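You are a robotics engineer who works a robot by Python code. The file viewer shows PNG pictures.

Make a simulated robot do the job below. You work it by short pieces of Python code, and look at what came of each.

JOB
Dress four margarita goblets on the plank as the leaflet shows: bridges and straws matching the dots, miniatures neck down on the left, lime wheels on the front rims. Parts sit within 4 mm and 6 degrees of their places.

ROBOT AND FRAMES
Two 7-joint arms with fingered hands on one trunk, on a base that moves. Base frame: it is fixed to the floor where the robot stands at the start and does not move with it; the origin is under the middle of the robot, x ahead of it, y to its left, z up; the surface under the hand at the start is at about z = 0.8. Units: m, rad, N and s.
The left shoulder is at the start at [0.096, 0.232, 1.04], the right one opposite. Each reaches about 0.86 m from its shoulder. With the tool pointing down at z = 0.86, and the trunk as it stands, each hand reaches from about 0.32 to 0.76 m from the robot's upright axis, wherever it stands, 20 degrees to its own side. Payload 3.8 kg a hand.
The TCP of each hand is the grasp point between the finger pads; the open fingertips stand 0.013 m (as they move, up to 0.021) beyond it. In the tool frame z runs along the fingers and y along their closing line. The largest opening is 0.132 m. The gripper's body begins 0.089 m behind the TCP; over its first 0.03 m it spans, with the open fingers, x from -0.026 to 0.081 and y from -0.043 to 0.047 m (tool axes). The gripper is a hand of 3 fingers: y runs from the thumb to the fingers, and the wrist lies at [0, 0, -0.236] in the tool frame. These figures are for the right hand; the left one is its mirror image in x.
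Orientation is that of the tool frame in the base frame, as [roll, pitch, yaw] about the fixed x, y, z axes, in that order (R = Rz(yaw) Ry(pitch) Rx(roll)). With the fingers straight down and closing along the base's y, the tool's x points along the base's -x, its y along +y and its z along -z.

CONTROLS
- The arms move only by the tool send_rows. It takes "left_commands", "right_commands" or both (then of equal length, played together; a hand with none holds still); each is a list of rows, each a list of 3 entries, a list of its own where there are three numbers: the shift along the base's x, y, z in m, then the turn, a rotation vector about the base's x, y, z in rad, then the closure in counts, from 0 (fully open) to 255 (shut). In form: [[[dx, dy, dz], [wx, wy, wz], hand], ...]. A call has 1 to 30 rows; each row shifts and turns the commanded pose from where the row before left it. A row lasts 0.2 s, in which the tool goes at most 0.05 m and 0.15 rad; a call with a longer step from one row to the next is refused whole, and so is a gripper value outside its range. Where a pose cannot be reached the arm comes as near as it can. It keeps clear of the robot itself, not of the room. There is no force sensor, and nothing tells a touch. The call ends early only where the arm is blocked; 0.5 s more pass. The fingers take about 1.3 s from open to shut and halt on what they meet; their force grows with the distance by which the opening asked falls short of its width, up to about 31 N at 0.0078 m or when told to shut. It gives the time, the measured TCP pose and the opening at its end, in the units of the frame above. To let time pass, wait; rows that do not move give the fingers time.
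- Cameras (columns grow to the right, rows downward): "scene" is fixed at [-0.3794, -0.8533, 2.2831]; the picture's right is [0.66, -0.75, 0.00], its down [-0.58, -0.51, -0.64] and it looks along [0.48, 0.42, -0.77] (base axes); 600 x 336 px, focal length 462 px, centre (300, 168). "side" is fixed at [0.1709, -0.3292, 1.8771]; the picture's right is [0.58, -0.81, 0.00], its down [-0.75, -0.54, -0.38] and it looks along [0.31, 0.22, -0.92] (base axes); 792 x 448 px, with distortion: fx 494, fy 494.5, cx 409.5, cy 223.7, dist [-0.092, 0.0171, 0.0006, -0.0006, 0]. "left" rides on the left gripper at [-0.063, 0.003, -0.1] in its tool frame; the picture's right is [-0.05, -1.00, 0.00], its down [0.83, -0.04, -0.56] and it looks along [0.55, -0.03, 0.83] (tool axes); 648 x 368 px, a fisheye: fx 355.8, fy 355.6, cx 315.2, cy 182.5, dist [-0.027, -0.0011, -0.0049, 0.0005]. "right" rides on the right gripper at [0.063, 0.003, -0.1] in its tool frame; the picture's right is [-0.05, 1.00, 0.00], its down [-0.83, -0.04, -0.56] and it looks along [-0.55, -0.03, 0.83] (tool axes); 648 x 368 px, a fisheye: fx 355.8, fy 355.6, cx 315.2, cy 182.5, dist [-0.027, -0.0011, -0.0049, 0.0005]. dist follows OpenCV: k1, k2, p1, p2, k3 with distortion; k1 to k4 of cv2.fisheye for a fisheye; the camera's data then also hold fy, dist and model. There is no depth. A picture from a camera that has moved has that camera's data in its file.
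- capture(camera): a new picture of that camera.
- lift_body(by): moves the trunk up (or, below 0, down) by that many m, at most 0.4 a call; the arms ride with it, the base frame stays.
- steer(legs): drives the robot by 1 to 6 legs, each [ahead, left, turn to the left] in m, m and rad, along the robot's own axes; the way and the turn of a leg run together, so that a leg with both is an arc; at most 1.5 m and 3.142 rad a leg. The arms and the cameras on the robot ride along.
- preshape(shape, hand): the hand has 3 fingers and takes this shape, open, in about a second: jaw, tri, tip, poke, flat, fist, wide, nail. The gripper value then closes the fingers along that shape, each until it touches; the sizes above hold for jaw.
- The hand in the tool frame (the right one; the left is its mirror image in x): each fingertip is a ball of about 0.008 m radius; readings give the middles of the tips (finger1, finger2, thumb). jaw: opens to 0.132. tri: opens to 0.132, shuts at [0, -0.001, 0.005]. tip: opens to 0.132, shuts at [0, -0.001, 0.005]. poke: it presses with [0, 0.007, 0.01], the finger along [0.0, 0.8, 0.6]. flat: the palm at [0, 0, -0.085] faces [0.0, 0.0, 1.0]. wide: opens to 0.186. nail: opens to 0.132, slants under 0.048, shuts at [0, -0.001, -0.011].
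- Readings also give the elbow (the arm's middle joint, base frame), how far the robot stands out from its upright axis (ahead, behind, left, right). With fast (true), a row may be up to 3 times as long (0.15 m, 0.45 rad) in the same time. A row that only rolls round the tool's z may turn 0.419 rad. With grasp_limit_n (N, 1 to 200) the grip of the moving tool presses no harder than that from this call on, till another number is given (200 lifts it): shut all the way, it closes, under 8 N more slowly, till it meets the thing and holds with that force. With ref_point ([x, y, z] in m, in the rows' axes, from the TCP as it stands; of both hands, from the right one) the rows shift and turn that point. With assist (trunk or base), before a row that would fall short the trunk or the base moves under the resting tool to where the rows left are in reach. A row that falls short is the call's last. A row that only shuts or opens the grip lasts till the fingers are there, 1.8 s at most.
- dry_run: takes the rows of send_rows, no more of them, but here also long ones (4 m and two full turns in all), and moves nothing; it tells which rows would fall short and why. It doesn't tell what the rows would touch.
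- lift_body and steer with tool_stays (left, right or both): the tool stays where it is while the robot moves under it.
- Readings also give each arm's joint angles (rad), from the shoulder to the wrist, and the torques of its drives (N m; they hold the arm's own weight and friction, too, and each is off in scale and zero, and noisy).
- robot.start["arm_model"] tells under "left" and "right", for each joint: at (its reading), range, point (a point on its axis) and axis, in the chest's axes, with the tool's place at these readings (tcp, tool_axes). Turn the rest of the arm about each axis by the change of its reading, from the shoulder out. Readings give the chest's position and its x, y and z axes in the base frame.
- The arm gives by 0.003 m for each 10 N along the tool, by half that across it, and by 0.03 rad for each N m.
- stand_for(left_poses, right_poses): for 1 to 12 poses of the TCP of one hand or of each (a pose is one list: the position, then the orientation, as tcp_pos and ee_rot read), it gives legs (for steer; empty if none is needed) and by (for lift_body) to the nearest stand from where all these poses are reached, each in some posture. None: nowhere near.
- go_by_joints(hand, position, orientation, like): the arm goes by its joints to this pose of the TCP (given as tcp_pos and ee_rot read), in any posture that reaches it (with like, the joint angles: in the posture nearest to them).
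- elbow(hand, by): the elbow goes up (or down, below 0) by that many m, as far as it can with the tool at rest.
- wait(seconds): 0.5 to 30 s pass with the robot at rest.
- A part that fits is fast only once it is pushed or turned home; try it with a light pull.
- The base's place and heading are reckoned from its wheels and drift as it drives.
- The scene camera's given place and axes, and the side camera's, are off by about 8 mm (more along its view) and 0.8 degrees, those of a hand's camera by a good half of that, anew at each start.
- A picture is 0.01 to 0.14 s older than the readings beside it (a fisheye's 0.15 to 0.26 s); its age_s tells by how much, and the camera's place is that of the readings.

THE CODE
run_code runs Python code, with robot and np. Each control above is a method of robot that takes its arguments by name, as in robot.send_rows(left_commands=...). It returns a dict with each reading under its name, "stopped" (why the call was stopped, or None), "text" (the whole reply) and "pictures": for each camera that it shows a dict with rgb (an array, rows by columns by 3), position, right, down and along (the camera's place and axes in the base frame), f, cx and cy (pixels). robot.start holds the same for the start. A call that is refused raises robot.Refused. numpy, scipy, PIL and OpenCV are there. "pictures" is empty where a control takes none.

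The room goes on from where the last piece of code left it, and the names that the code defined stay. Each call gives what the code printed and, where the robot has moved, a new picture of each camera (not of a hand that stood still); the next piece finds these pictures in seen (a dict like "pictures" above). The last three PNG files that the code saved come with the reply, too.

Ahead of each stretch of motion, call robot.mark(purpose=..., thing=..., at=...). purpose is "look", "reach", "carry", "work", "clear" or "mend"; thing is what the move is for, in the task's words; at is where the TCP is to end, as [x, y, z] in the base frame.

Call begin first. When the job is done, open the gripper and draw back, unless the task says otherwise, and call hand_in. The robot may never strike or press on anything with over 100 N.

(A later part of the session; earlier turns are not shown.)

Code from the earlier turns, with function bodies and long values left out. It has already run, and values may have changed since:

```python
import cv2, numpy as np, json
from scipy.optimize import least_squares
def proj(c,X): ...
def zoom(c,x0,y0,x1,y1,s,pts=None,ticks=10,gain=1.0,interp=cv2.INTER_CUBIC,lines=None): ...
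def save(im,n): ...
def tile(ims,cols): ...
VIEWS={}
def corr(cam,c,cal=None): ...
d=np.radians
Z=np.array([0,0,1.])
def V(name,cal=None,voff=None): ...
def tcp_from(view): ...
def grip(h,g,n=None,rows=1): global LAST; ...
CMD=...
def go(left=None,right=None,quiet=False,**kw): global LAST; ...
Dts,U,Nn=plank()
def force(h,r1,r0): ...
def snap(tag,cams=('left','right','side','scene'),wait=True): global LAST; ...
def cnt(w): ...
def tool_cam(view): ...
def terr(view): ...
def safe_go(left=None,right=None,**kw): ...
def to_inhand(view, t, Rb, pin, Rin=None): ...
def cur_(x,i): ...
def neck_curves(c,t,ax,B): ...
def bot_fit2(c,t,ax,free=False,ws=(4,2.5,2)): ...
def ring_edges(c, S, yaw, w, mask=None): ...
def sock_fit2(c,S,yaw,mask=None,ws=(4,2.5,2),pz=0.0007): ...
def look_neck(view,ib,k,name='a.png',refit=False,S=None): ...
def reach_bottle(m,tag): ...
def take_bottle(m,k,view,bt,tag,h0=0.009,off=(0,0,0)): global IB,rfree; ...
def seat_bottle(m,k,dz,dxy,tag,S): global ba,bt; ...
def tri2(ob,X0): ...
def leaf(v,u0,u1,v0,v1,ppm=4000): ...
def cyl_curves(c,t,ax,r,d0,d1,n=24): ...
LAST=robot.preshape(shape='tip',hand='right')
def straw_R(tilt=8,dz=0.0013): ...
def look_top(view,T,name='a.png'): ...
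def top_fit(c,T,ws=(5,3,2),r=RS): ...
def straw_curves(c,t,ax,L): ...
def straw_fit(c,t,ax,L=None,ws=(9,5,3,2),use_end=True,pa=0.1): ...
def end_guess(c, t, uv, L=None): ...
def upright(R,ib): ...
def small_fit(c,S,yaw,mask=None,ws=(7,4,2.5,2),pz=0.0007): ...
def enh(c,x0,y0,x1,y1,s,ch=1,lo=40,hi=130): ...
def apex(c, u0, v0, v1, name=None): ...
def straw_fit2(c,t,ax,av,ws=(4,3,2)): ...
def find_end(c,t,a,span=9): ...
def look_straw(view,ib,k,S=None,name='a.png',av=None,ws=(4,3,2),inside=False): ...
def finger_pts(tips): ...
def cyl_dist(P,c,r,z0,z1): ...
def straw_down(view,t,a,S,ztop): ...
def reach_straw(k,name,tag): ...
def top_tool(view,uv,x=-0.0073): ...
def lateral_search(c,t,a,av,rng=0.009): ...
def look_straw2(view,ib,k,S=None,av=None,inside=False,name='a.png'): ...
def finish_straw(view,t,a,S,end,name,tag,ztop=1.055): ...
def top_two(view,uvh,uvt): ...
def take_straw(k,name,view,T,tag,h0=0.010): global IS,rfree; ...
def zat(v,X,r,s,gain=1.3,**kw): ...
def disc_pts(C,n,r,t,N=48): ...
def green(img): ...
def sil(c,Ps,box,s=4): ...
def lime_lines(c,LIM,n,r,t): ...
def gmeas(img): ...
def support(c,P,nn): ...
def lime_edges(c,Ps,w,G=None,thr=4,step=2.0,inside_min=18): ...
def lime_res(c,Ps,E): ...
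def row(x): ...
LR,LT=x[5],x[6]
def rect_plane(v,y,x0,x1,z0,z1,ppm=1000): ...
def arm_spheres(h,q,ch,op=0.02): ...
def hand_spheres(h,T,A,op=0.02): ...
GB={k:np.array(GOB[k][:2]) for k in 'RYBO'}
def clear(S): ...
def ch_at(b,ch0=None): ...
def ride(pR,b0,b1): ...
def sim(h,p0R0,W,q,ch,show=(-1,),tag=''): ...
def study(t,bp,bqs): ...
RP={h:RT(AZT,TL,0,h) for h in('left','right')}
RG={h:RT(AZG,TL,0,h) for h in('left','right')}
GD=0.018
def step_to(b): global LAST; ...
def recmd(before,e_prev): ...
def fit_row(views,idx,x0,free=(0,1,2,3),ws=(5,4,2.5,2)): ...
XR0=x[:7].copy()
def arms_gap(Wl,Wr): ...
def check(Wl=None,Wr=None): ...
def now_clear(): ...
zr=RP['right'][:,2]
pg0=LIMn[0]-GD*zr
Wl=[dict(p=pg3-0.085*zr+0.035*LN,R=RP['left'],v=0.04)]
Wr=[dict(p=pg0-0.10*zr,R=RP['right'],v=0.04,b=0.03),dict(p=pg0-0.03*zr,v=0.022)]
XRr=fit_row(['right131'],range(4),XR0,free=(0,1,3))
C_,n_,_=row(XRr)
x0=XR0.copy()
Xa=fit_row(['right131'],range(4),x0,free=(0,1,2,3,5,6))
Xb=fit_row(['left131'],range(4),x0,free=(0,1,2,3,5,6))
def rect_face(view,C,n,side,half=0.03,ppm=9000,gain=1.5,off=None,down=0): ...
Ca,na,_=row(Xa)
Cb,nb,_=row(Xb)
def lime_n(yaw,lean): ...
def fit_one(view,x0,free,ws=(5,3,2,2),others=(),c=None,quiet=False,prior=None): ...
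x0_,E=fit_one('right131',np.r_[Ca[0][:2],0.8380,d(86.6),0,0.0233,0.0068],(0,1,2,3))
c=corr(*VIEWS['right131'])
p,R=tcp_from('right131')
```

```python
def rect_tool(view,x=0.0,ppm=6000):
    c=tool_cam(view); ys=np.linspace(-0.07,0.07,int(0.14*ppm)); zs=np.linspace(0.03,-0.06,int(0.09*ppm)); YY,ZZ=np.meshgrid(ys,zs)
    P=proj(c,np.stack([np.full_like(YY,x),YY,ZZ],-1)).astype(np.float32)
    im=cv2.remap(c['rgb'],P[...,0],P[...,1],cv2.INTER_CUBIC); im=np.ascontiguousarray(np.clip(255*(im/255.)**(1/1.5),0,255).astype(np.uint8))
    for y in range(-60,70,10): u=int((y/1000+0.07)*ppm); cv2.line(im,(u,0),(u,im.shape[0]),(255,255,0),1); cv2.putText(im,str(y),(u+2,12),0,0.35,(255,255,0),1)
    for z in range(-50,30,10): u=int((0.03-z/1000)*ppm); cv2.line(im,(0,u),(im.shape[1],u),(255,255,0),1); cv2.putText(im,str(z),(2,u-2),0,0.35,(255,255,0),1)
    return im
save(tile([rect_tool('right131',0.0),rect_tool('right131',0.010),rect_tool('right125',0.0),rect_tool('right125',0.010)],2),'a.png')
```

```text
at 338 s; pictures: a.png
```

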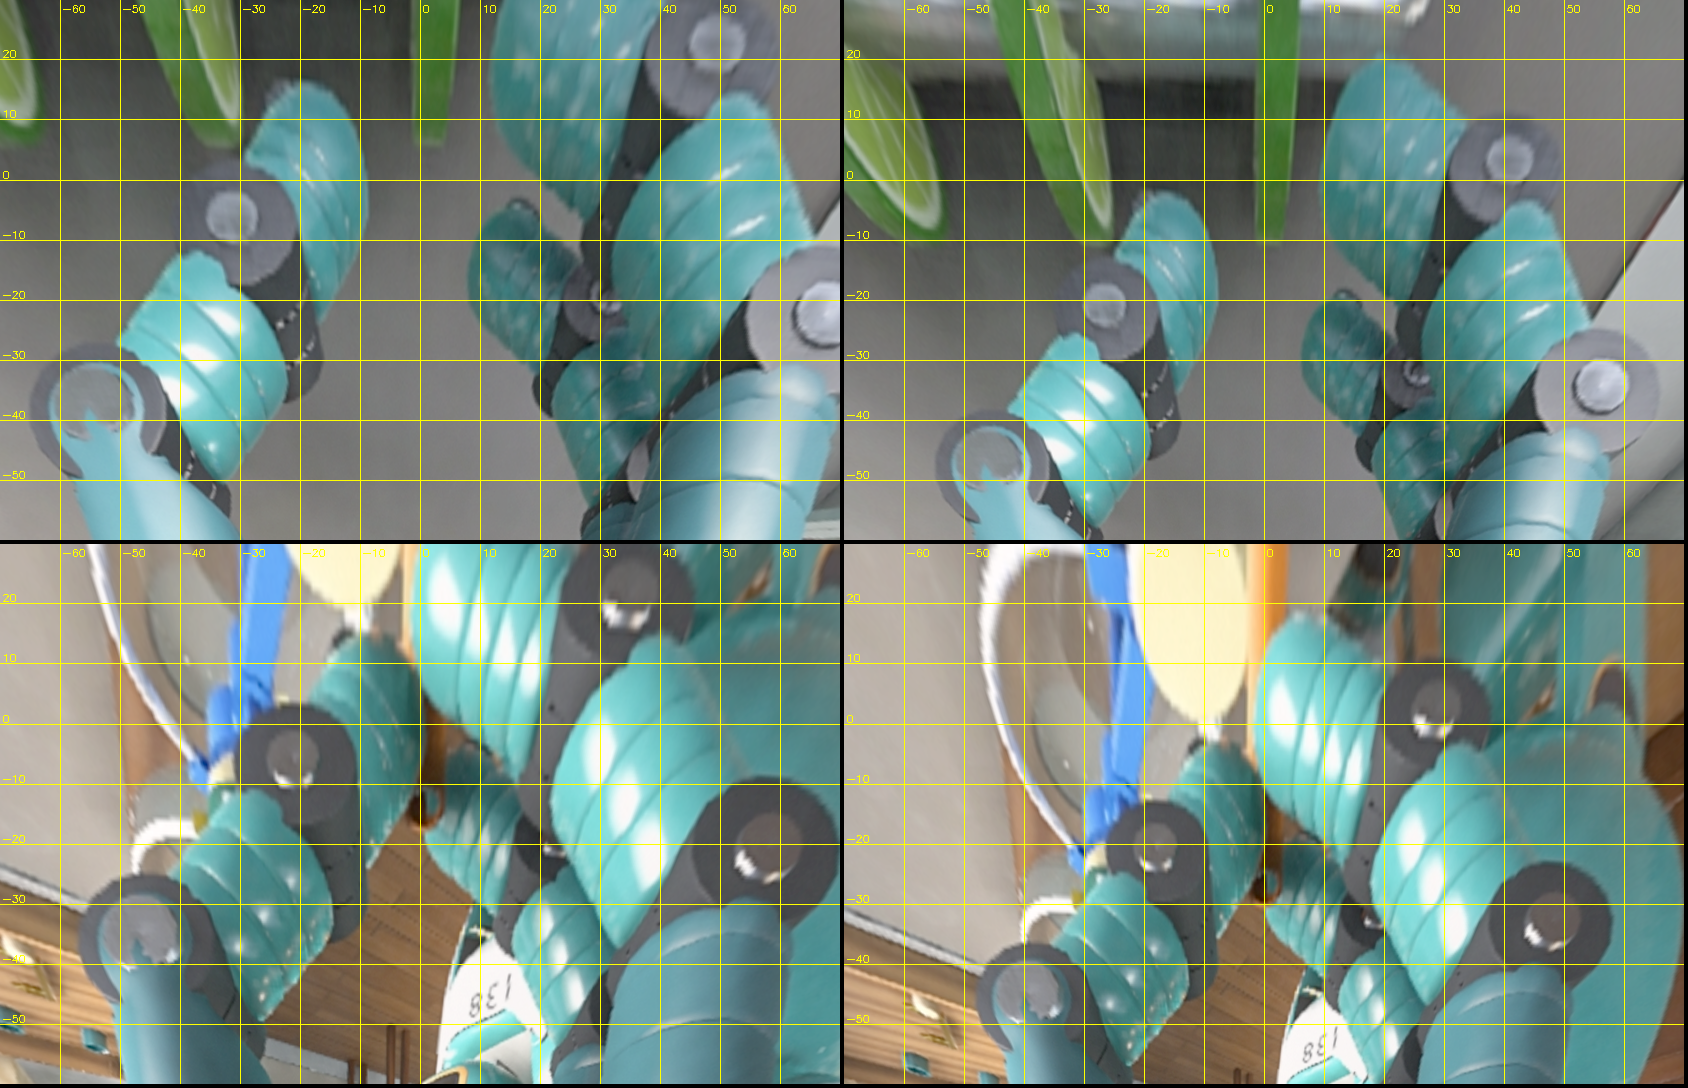

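```python
LR,LT=0.0234,0.0064
def lime_tool(view,x):
    p,R=tcp_from(view); C=R.T@(x[:3]-p); n=R.T@lime_n(*x[3:5]); print('  in tool',np.round(1000*C,1),'normal',np.round(n,3)); return C,n
pn,Rn=to_inhand('right131',x0_[:3],None,[0,0.0012,0.0172])
go(right=[dict(p=pn-0.012*zr,v=0.012,b=0.003,g=cnt(0.016)),dict(p=pn,v=0.007)],quiet=True); snap('132',('right','left')); now_clear(); print(terr('right132'))
x1_,E=fit_one('right132',np.r_[x0_[:3],d(86.7),0,LR,LT],(0,1,2,3)); lime_tool('right132',x1_)
c=corr(*VIEWS['right132'])
save(tile([zoom(c,260,60,420,230,5,pts=E[:,1:3],lines=lime_lines(c,[x1_[:3]],lime_n(*x1_[3:5]),*x1_[5:]),ticks=20),zoom(V('left132'),500,50,648,220,5,ticks=20,gain=1.6)],2),'a.png')
```

```text
right rows 5 err mm [-2.   3.   0.3] deg [-0.08  0.03  0.11]
left {'bot': 0.117, 'straw': 0.155, 'gob': 0.156, 'leaf': 0.229} elb [0.437, 0.3759, 1.1479]
right {'bot': 0.03, 'straw': 0.057, 'gob': 0.11, 'leaf': 0.061} elb [0.4567, -0.2351, 1.1215]
(array([-0.0028,  0.004 , -0.0001]), array([0.0007, 0.0006, 0.0011]))
right132 [ 0.7947 -0.0373  0.8379] yaw 86.83 lean 0.00 r 0.0234 t 0.0064 301 0.25
  in tool [ 0.8  2.  17. ] normal [-0.003 -1.    -0.001]
at 340 s; pictures: scene, right, side, a.png
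```

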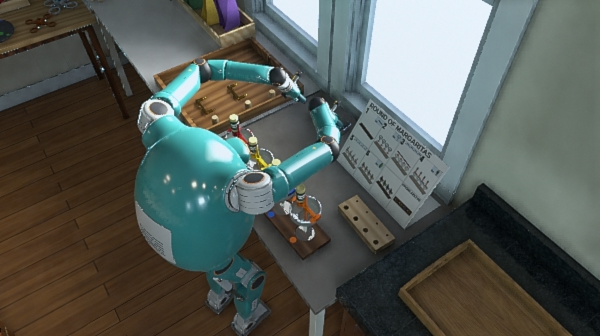

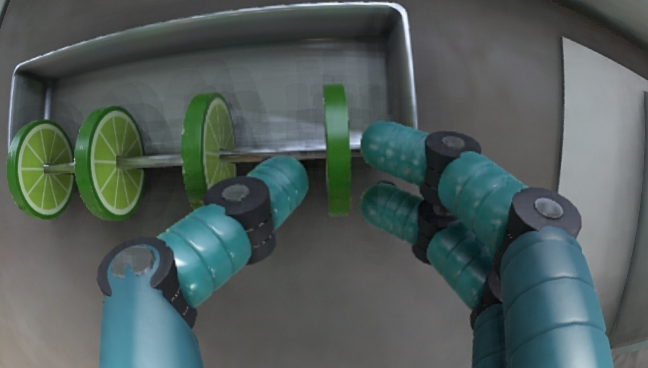

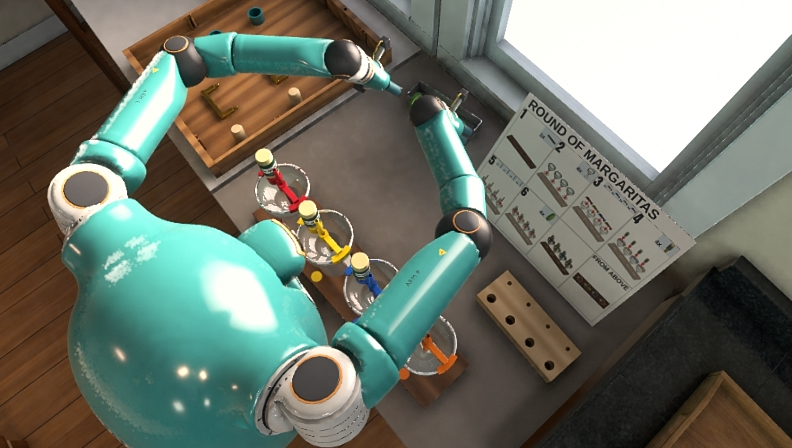

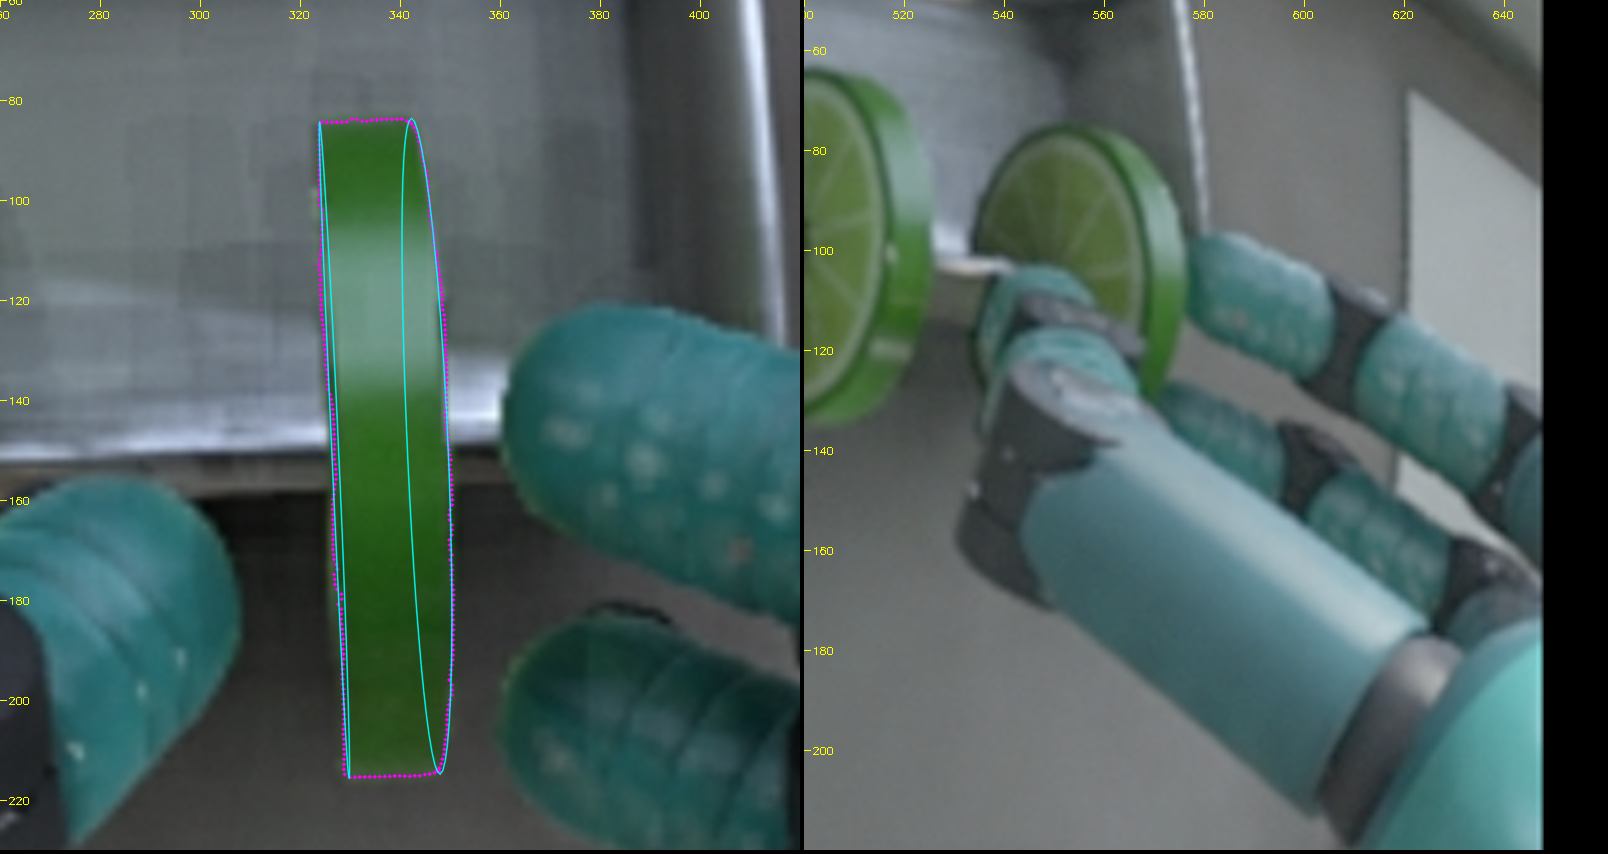

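```python
r_pre=LAST
grip('right',255,8); snap('133',('right','left')); print(terr('right133'),force('right',LAST,r_pre), LAST['right_fingertips'],LAST['right_opening'])
x2_,E=fit_one('right133',np.r_[x1_[:3],d(86.7),0,LR,LT],(0,1,2,3)); lime_tool('right133',x2_)
c=corr(*VIEWS['right133'])
save(tile([zoom(c,260,60,420,230,5,pts=E[:,1:3],lines=lime_lines(c,[x2_[:3]],lime_n(*x2_[3:5]),*x2_[5:]),ticks=20),zoom(V('left133'),500,50,648,220,5,ticks=20,gain=1.6)],2),'a.png')
```

```text
t 341.6 stopped None chest [0.0987, 0.0177, 1.179] base [0.1081, 0.0157, -0.003]
right [0.786, -0.0363, 0.8524] [3.138, -0.559, -0.058] open 0.003 tips [[0.012, 0.0087, 0.0049], [-0.0122, 0.0095, 0.0048], [0.0002, -0.0105, 0.0042]] 
   q [1.484, 0.419, -1.379, 1.014, -2.19, 1.065, -0.428] tq [18.81, 4.27, 5.11, 0.53, -0.44, -0.19, 0.0] elb [0.4567, -0.2351, 1.1215]
(array([-0.0028,  0.0039, -0.0001]), array([0.0007, 0.0006, 0.0009])) [-0.1 -0.3 -0.1] [[0.012, 0.0087, 0.0049], [-0.0122, 0.0095, 0.0048], [0.0002, -0.0105, 0.0042]] 0.0032
right133 [ 0.7945 -0.0358  0.838 ] yaw 87.90 lean 0.00 r 0.0234 t 0.0064 163 0.21
  in tool [ 0.5  0.4 16.7] normal [-0.019 -1.    -0.011]
at 342 s; pictures: scene, right, side, a.png
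```

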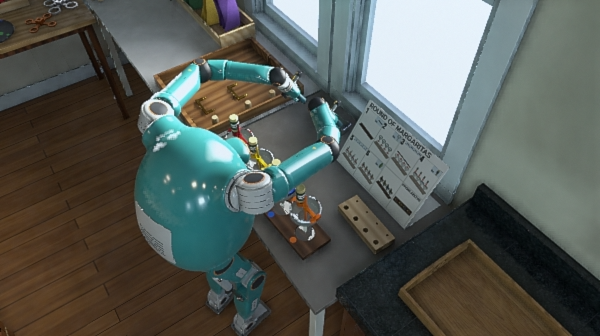

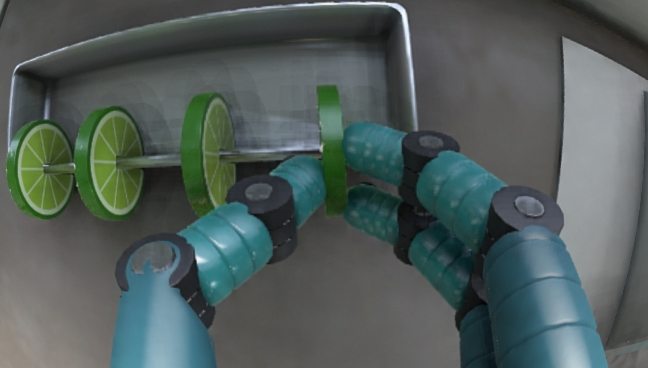

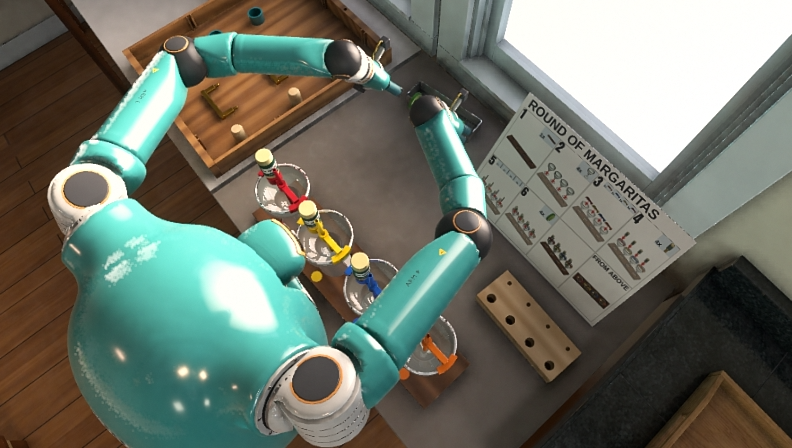

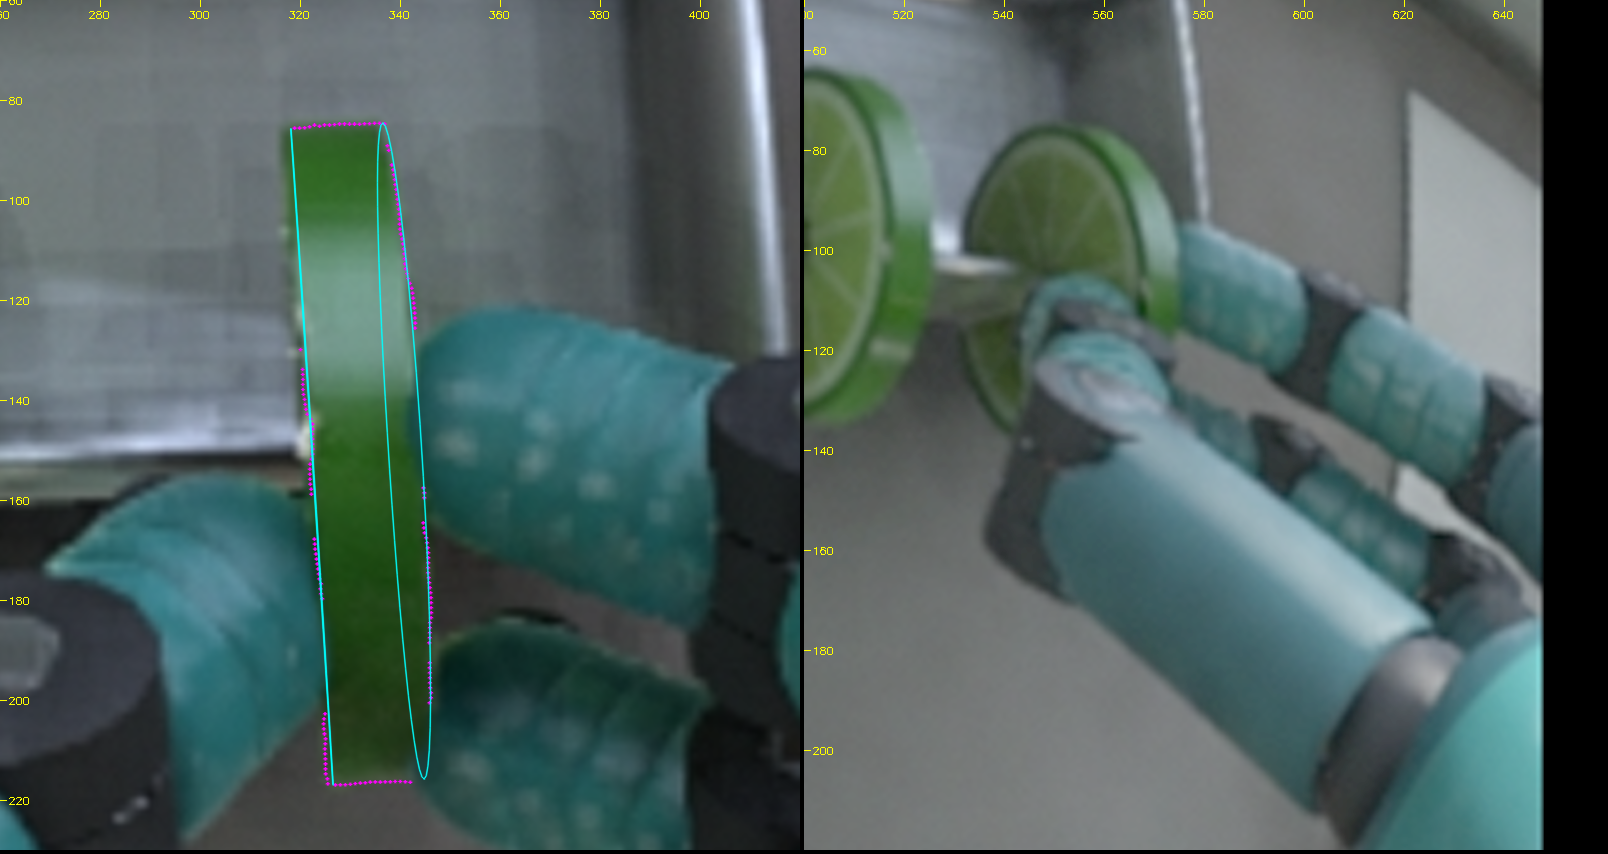

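```python
BQ=np.array([-0.20,0.016,0.0])
def rim_pt(k): return np.r_[GB[k]-0.0536*Nn[:2],0.9808]
robot.mark(purpose='carry',thing='lime wheel',at=list(rim_pt('O')-0.003*Z-GD*RG['right'][:,2]))
p=CMD['right'][0]
go(right=[dict(p=p+[-0.0005,0.0005,0.028],v=0.007,b=0.003),dict(p=p+[-0.002,0.001,0.045],v=0.015)],quiet=True); snap('134',('right','left')); print(terr('right134'),force('right',LAST,r_pre), LAST['right_fingertips'])
def lime_world(view,ih):
    p,R=tcp_from(view); C=p+R@ih[0]; n=R@ih[1]; return np.r_[C,np.arctan2(n[1],n[0]),np.arcsin(n[2]),LR,LT]
IL={'right':lime_tool('right133',x2_)}
x3_,E=fit_one('right134',lime_world('right134',IL['right']),(0,1,2,3)); IL['right']=lime_tool('right134',x3_)
x3l,El=fit_one('left134',x3_+[0.003,0.003,0,0,0,0,0],(0,1),ws=(6,4,3,2))
c=corr(*VIEWS['right134'])
save(tile([zoom(c,260,60,420,230,5,pts=E[:,1:3],lines=lime_lines(c,[x3_[:3]],lime_n(*x3_[3:5]),*x3_[5:]),ticks=20),zoom(V('left134'),500,50,648,220,5,ticks=20,gain=1.6,pts=El[:,1:3])],2),'a.png')
save(rect_face('left134',x3l[:3],lime_n(*x3l[3:5]),1,gain=2,ppm=14000),'b.png')
```

```text
right rows 6 err mm [-2.8  3.9  0.1] deg [-0.18 -0.02 -0.01]
(array([-0.0029,  0.0047,  0.0009]), array([-0.0013, -0.0017,  0.0031])) [-0.7 -0.2  0.3] [[0.012, 0.0087, 0.0049], [-0.0122, 0.0095, 0.0048], [0.0002, -0.0105, 0.0042]]
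  in tool [ 0.5  0.4 16.7] normal [-0.019 -1.    -0.011]
right134 [ 0.7925 -0.0339  0.8845] yaw 88.45 lean -0.11 r 0.0234 t 0.0064 200 0.25
  in tool [ 0.8  0.3 16.4] normal [-0.025 -1.    -0.015]
left134 [ 0.7959 -0.0305  0.8845] yaw 88.45 lean -0.11 r 0.0234 t 0.0064 134 0.25
at 344 s; pictures: scene, right, side, a.png, b.png
```

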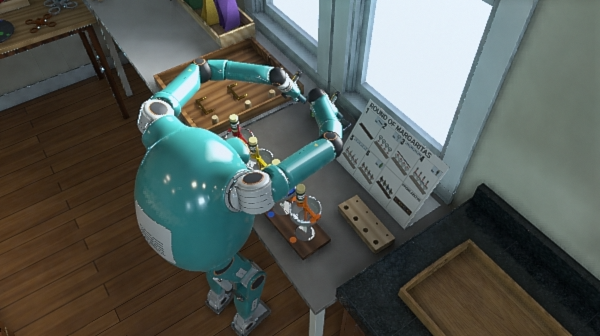

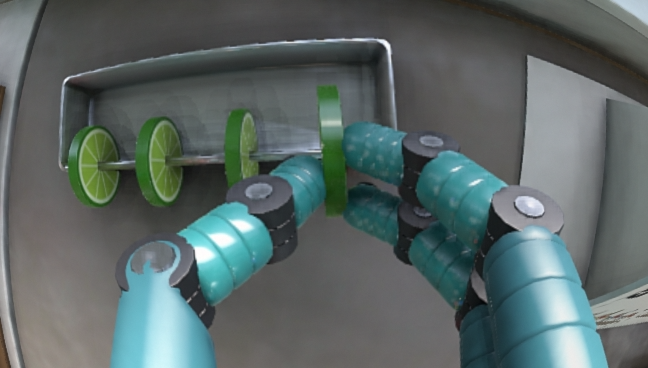

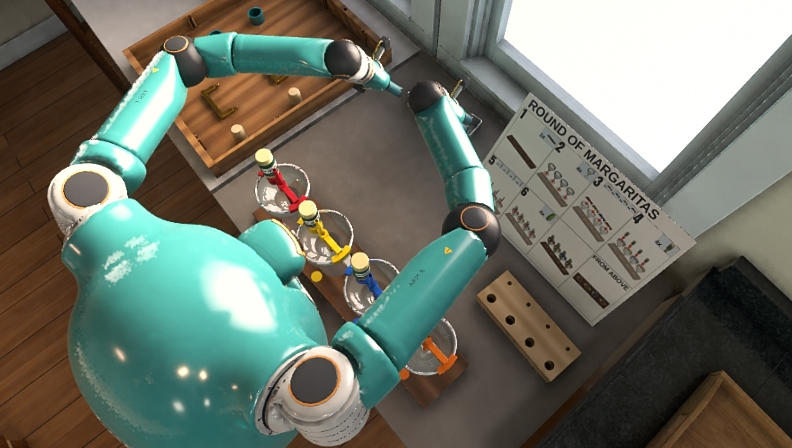

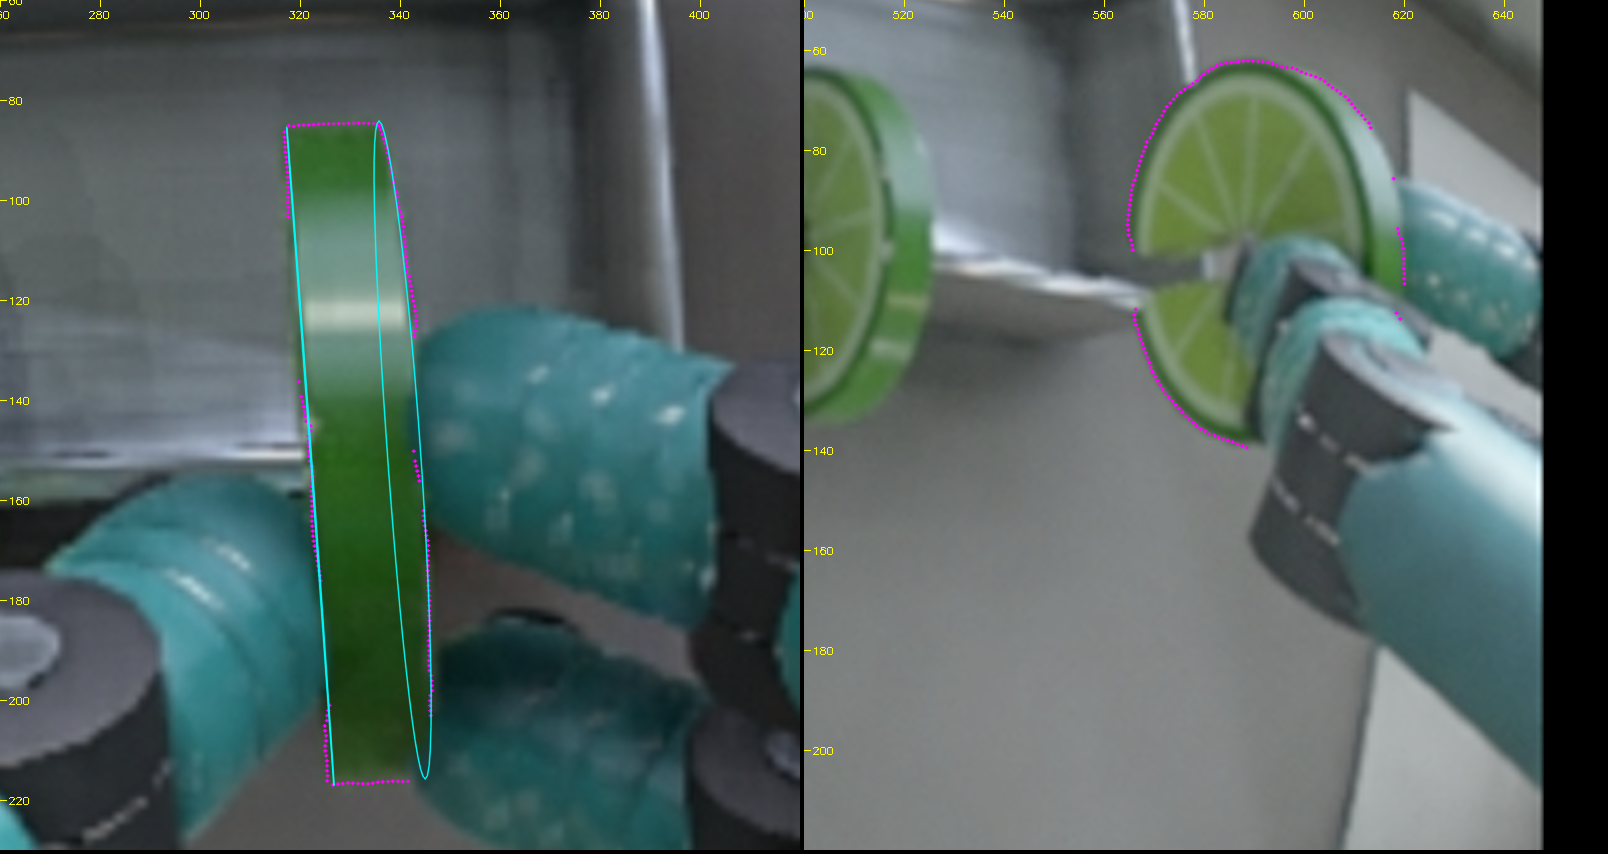

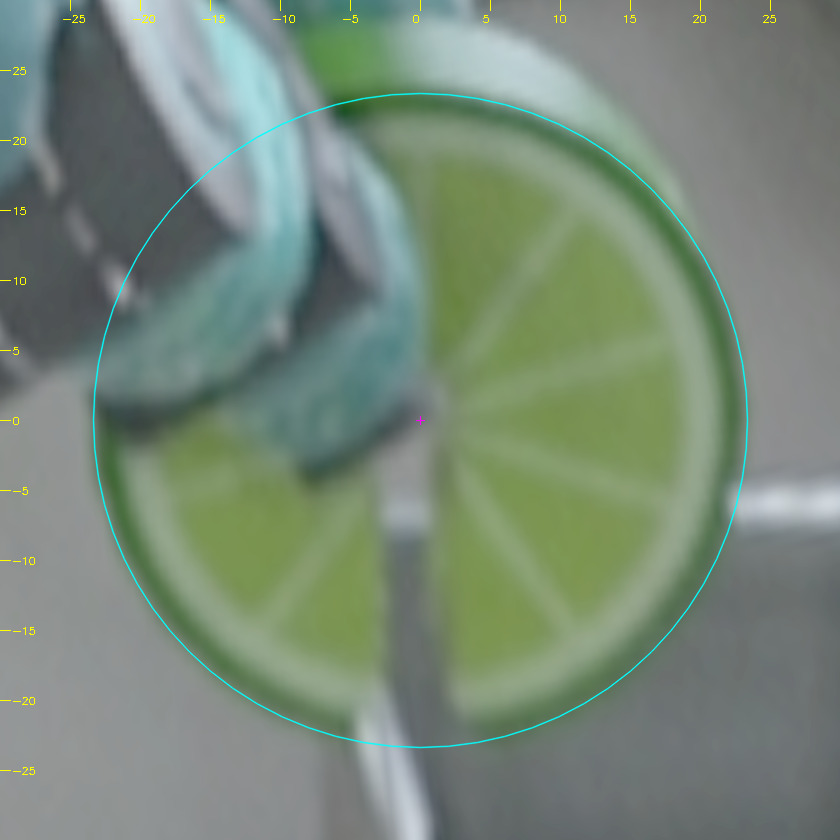

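```python
x3L,E=fit_one('left134',np.r_[0.8061,0.101,0.838,d(86.7),0,LR,LT],(0,1,3))
pn,_=to_inhand('left134',x3L[:3],None,[0,0.0,0.0172]); zl=RP['left'][:,2]
dB=np.r_[np.array(LAST['robot x, y, heading'])[:2]-BQ[:2],0]
def carry_pose(h,k): p=rim_pt(k)-GD*RG[h][:,2]+dB; p[2]=1.135; return p
p=CMD['right'][0]
Wr=[dict(p=[0.71,-0.05,1.04],v=0.045,b=0.06),dict(p=carry_pose('right','O'),R=RG['right'],v=0.045)]
Wl=[dict(p=pn-0.04*zl,v=0.02,b=0.012),dict(p=pn-0.012*zl,v=0.012,b=0.003,g=cnt(0.016)),dict(p=pn,v=0.007)]
check(Wl,Wr)
robot.mark(purpose='reach',thing='lime wheel',at=list(pn))
safe_go(left=Wl,right=Wr); snap('135'); now_clear(); print(terr('left135'))
x4,E=fit_one('left135',x3L,(0,1,2,3)); lime_tool('left135',x4)
c=corr(*VIEWS['left135'])
save(zoom(c,230,60,390,230,5,pts=E[:,1:3],lines=lime_lines(c,[x4[:3]],lime_n(*x4[3:5]),*x4[5:]),ticks=20),'a.png')
```

```text
left134 [0.8062 0.1011 0.838 ] yaw 86.75 lean 0.00 r 0.0234 t 0.0064 154 0.22
 left 8 err 0.0001 q [ 1.4   0.5  -1.26  1.06 -2.2   1.03 -0.64] elb [0.45 0.3  1.11] q2max 0.73 q4 1.06..1.43 q6max 1.19 {'bot': (0.076, 7), 'straw': (0.118, 7), 'gob': (0.108, 7), 'leaf': (0.189, 4)}
 right 11 err 0.0000 q [ 1.66  1.53 -1.02  2.25 -1.67  1.56 -0.25] elb [ 0.29 -0.49  1.29] q2max 1.53 q4 1.19..2.25 q6max 1.57 {'bot': (0.052, 0), 'straw': (0.074, 0), 'gob': (0.137, 0), 'leaf': (0.055, 0)}
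gap between arms (np.float64(0.049), 0)
every row is in reach
left fingertips at the last pose, as now bent (base frame): [[0.809, 0.117, 0.856], [0.788, 0.118, 0.843], [0.796, 0.083, 0.851]]
right fingertips at the last pose, as now bent (base frame): [[0.561, -0.269, 1.137], [0.54, -0.266, 1.124], [0.554, -0.248, 1.132]]
left rows 11 err mm [-0.9 -0.5 -0.3] deg [-0.04 -0.2  -0.07]
right rows 11 err mm [-3.1  2.8  0.7] deg [-0.05 -0.08  0.27]
t 347.1 stopped None chest [0.0988, 0.0178, 1.1789] base [0.1082, 0.0157, -0.003]
left [0.7945, 0.1004, 0.8532] [-3.141, 0.562, 3.081] open 0.0169 tips [[-0.0116, 0.0163, 0.0054], [0.0126, 0.0171, 0.0056], [0.0001, -0.0172, 0.0048]] 
   q [1.405, 0.508, -1.262, 1.068, -2.21, 1.026, -0.635] tq [18.37, 4.59, 4.46, 2.19, -0.21, -0.21, -0.16] elb [0.4519, 0.3038, 1.1092]
right [0.5494, -0.2575, 1.1357] [3.141, -0.56, -0.196] open 0.0029 tips [[0.012, 0.0087, 0.0049], [-0.0122, 0.0095, 0.0048], [0.0002, -0.0105, 0.0042]] 
   q [1.648, 1.527, -0.991, 2.26, -1.672, 1.578, -0.241] tq [10.5, 3.05, 5.08, -1.83, -0.64, -0.01, 0.04] elb [0.2881, -0.4942, 1.2837]
left {'bot': 0.078, 'straw': 0.118, 'gob': 0.109, 'leaf': 0.19} elb [0.4494, 0.3044, 1.1093]
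right {'bot': 0.142, 'straw': 0.156, 'gob': 0.192, 'leaf': 0.215} elb [0.2881, -0.4942, 1.2837]
(array([-0.0012, -0.0013,  0.0003]), array([-0.0023, -0.0054, -0.0019]))
left135 [0.8048 0.0991 0.8398] yaw 86.84 lean 0.00 r 0.0234 t 0.0064 291 0.38
  in tool [-1.5  0.3 17.4] normal [ 0.004  1.    -0.005]
at 348 s; pictures: scene, right, left, side, a.png
```

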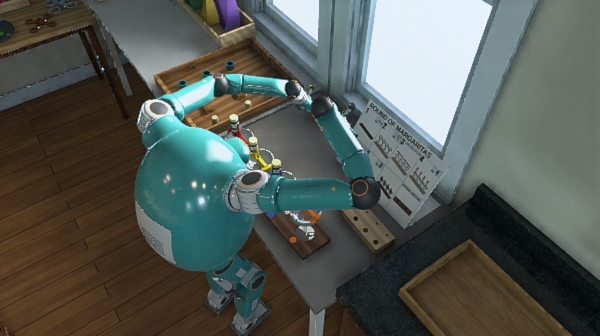

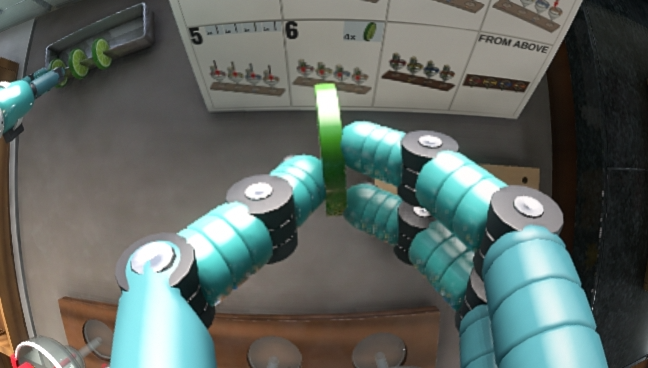

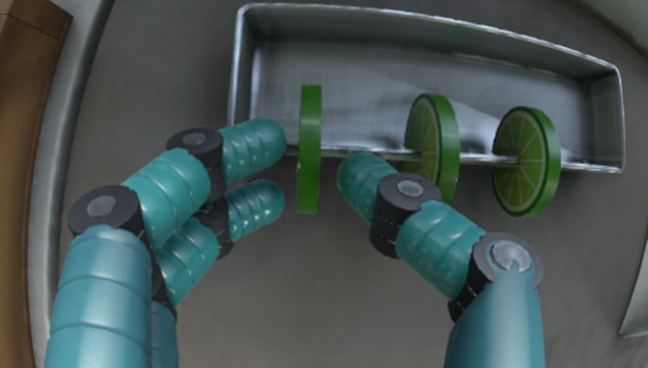

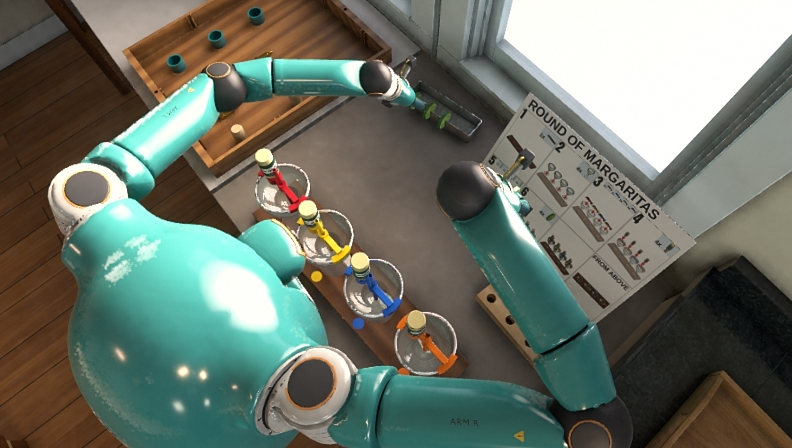

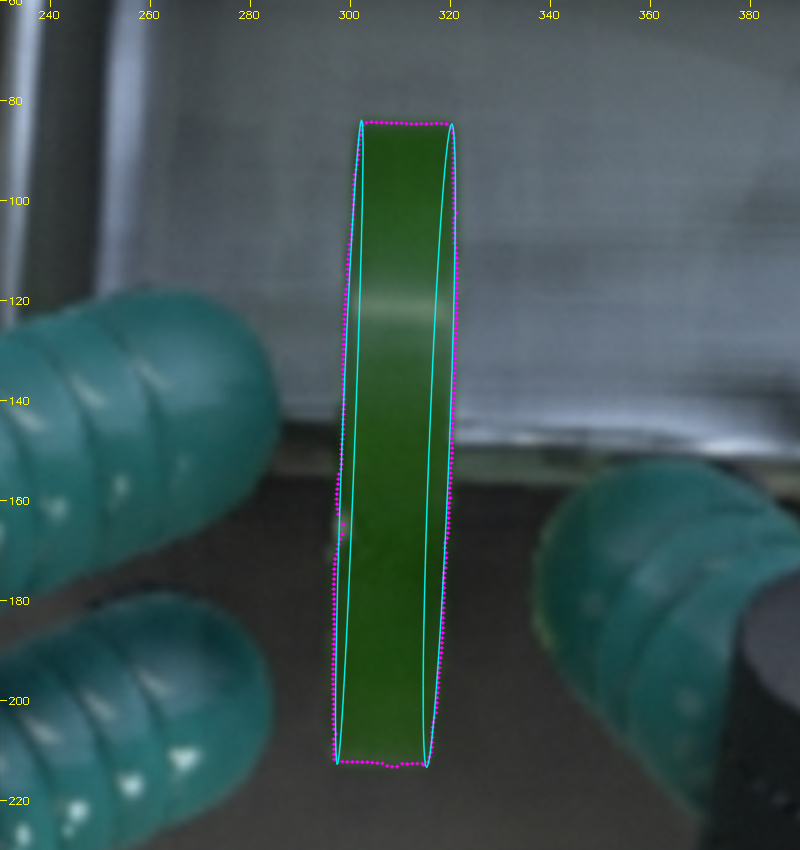

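```python
grip('left',255,8); snap('136',('left',)); tips=np.array(LAST['left_fingertips']); print(tips)
x5,E=fit_one('left136',x4,(0,1,2,3)); IL['left']=lime_tool('left136',x5)
assert abs(IL['left'][0][2]-0.0174)<0.002 and tips[0,1]-tips[2,1]>0.0185
p=CMD['left'][0]
Wl=[dict(p=p+[0,0,0.028],v=0.007,b=0.003),dict(p=p+[-0.004,0.001,0.06],v=0.025,b=0.02),dict(p=[0.72,0.125,1.05],v=0.045,b=0.06),dict(p=carry_pose('left','R'),R=RG['left'],v=0.045)]
check(Wl,None)
robot.mark(purpose='carry',thing='lime wheel',at=list(rim_pt('R')-0.003*Z-GD*RG['left'][:,2]))
safe_go(left=Wl); snap('137'); now_clear(); Eprev={h:terr(h+'137') for h in CMD}; print(Eprev)
ims=[]
for h in CMD:
    v=h+'137'; x6,E=fit_one(v,lime_world(v,IL[h]),(0,1,2,3)); IL[h]=lime_tool(v,x6); c=corr(*VIEWS[v])
    ims.append(zoom(c,240,60,400,230,5,pts=E[:,1:3],lines=lime_lines(c,[x6[:3]],lime_n(*x6[3:5]),*x6[5:]),ticks=20))
save(tile(ims,2),'a.png'); save(leaf('right137',0.25,1.0,0.0,0.47,ppm=5000),'b.png')
```

```text
t 348.7 stopped None chest [0.0989, 0.0177, 1.1789] base [0.1081, 0.0157, -0.003]
left [0.7946, 0.1003, 0.8533] [-3.141, 0.562, 3.081] open 0.0044 tips [[-0.0113, 0.0108, 0.0057], [0.0113, 0.0102, 0.0044], [0.0, -0.009, 0.0039]] 
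   q [1.405, 0.51, -1.262, 1.068, -2.21, 1.026, -0.635] tq [17.49, 4.74, 4.9, 1.67, -0.31, -0.22, -0.13] elb [0.4494, 0.3044, 1.1093]
[[-0.0113  0.0108  0.0057]
 [ 0.0113  0.0102  0.0044]
 [ 0.     -0.009   0.0039]]
left136 [0.8046 0.0992 0.8398] yaw 86.32 lean 0.00 r 0.0234 t 0.0064 202 0.41
  in tool [-1.4  0.3 17.3] normal [-0.003  1.    -0.   ]
 left 13 err 0.0000 q [ 1.66  1.07 -0.98  1.92 -1.79  1.53 -0.56] elb [0.4  0.44 1.25] q2max 1.07 q4 1.06..1.92 q6max 1.53 {'bot': (0.078, 0), 'straw': (0.119, 0), 'gob': (0.11, 0), 'leaf': (0.19, 0)}
gap between arms (np.float64(0.279), 6)
every row is in reach
left fingertips at the last pose, as now bent (base frame): [[0.651, 0.158, 1.138], [0.631, 0.161, 1.125], [0.636, 0.141, 1.132]]
left rows 13 err mm [2.3 0.3 1.1] deg [-0.4  -0.12 -0.03]
t 352.2 stopped None chest [0.0988, 0.0177, 1.1789] base [0.1081, 0.0157, -0.003]
left [0.6386, 0.1503, 1.1361] [-3.134, 0.562, 2.944] open 0.0041 tips [[-0.0113, 0.0108, 0.0057], [0.0113, 0.0102, 0.0044], [0.0, -0.009, 0.0039]] 
   q [1.663, 1.075, -0.976, 1.909, -1.782, 1.525, -0.567] tq [14.19, 3.9, 5.18, -0.78, -0.26, -0.14, -0.17] elb [0.4012, 0.4398, 1.2549]
left {'bot': 0.188, 'straw': 0.213, 'gob': 0.231, 'leaf': 0.332} elb [0.3989, 0.4408, 1.2528]
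right {'bot': 0.142, 'straw': 0.156, 'gob': 0.192, 'leaf': 0.215} elb [0.2854, -0.4944, 1.2835]
{'left': (array([0.0018, 0.0011, 0.0022]), array([-0.0082, -0.0006, -0.0029])), 'right': (array([-0.003 ,  0.0013, -0.0008]), array([-0.0013, -0.0037,  0.0015]))}
left137 [0.6485 0.149  1.1238] yaw 77.19 lean -0.34 r 0.0234 t 0.0064 143 0.31
  in tool [-1.9  0.1 17. ] normal [-0.018  1.     0.009]
right137 [ 0.5592 -0.2609  1.1215] yaw 81.10 lean -0.07 r 0.0234 t 0.0064 141 0.24
  in tool [ 1.6 -0.1 16.1] normal [-0.038 -0.999 -0.023]
at 353 s; pictures: scene, left, side, a.png, b.png
```

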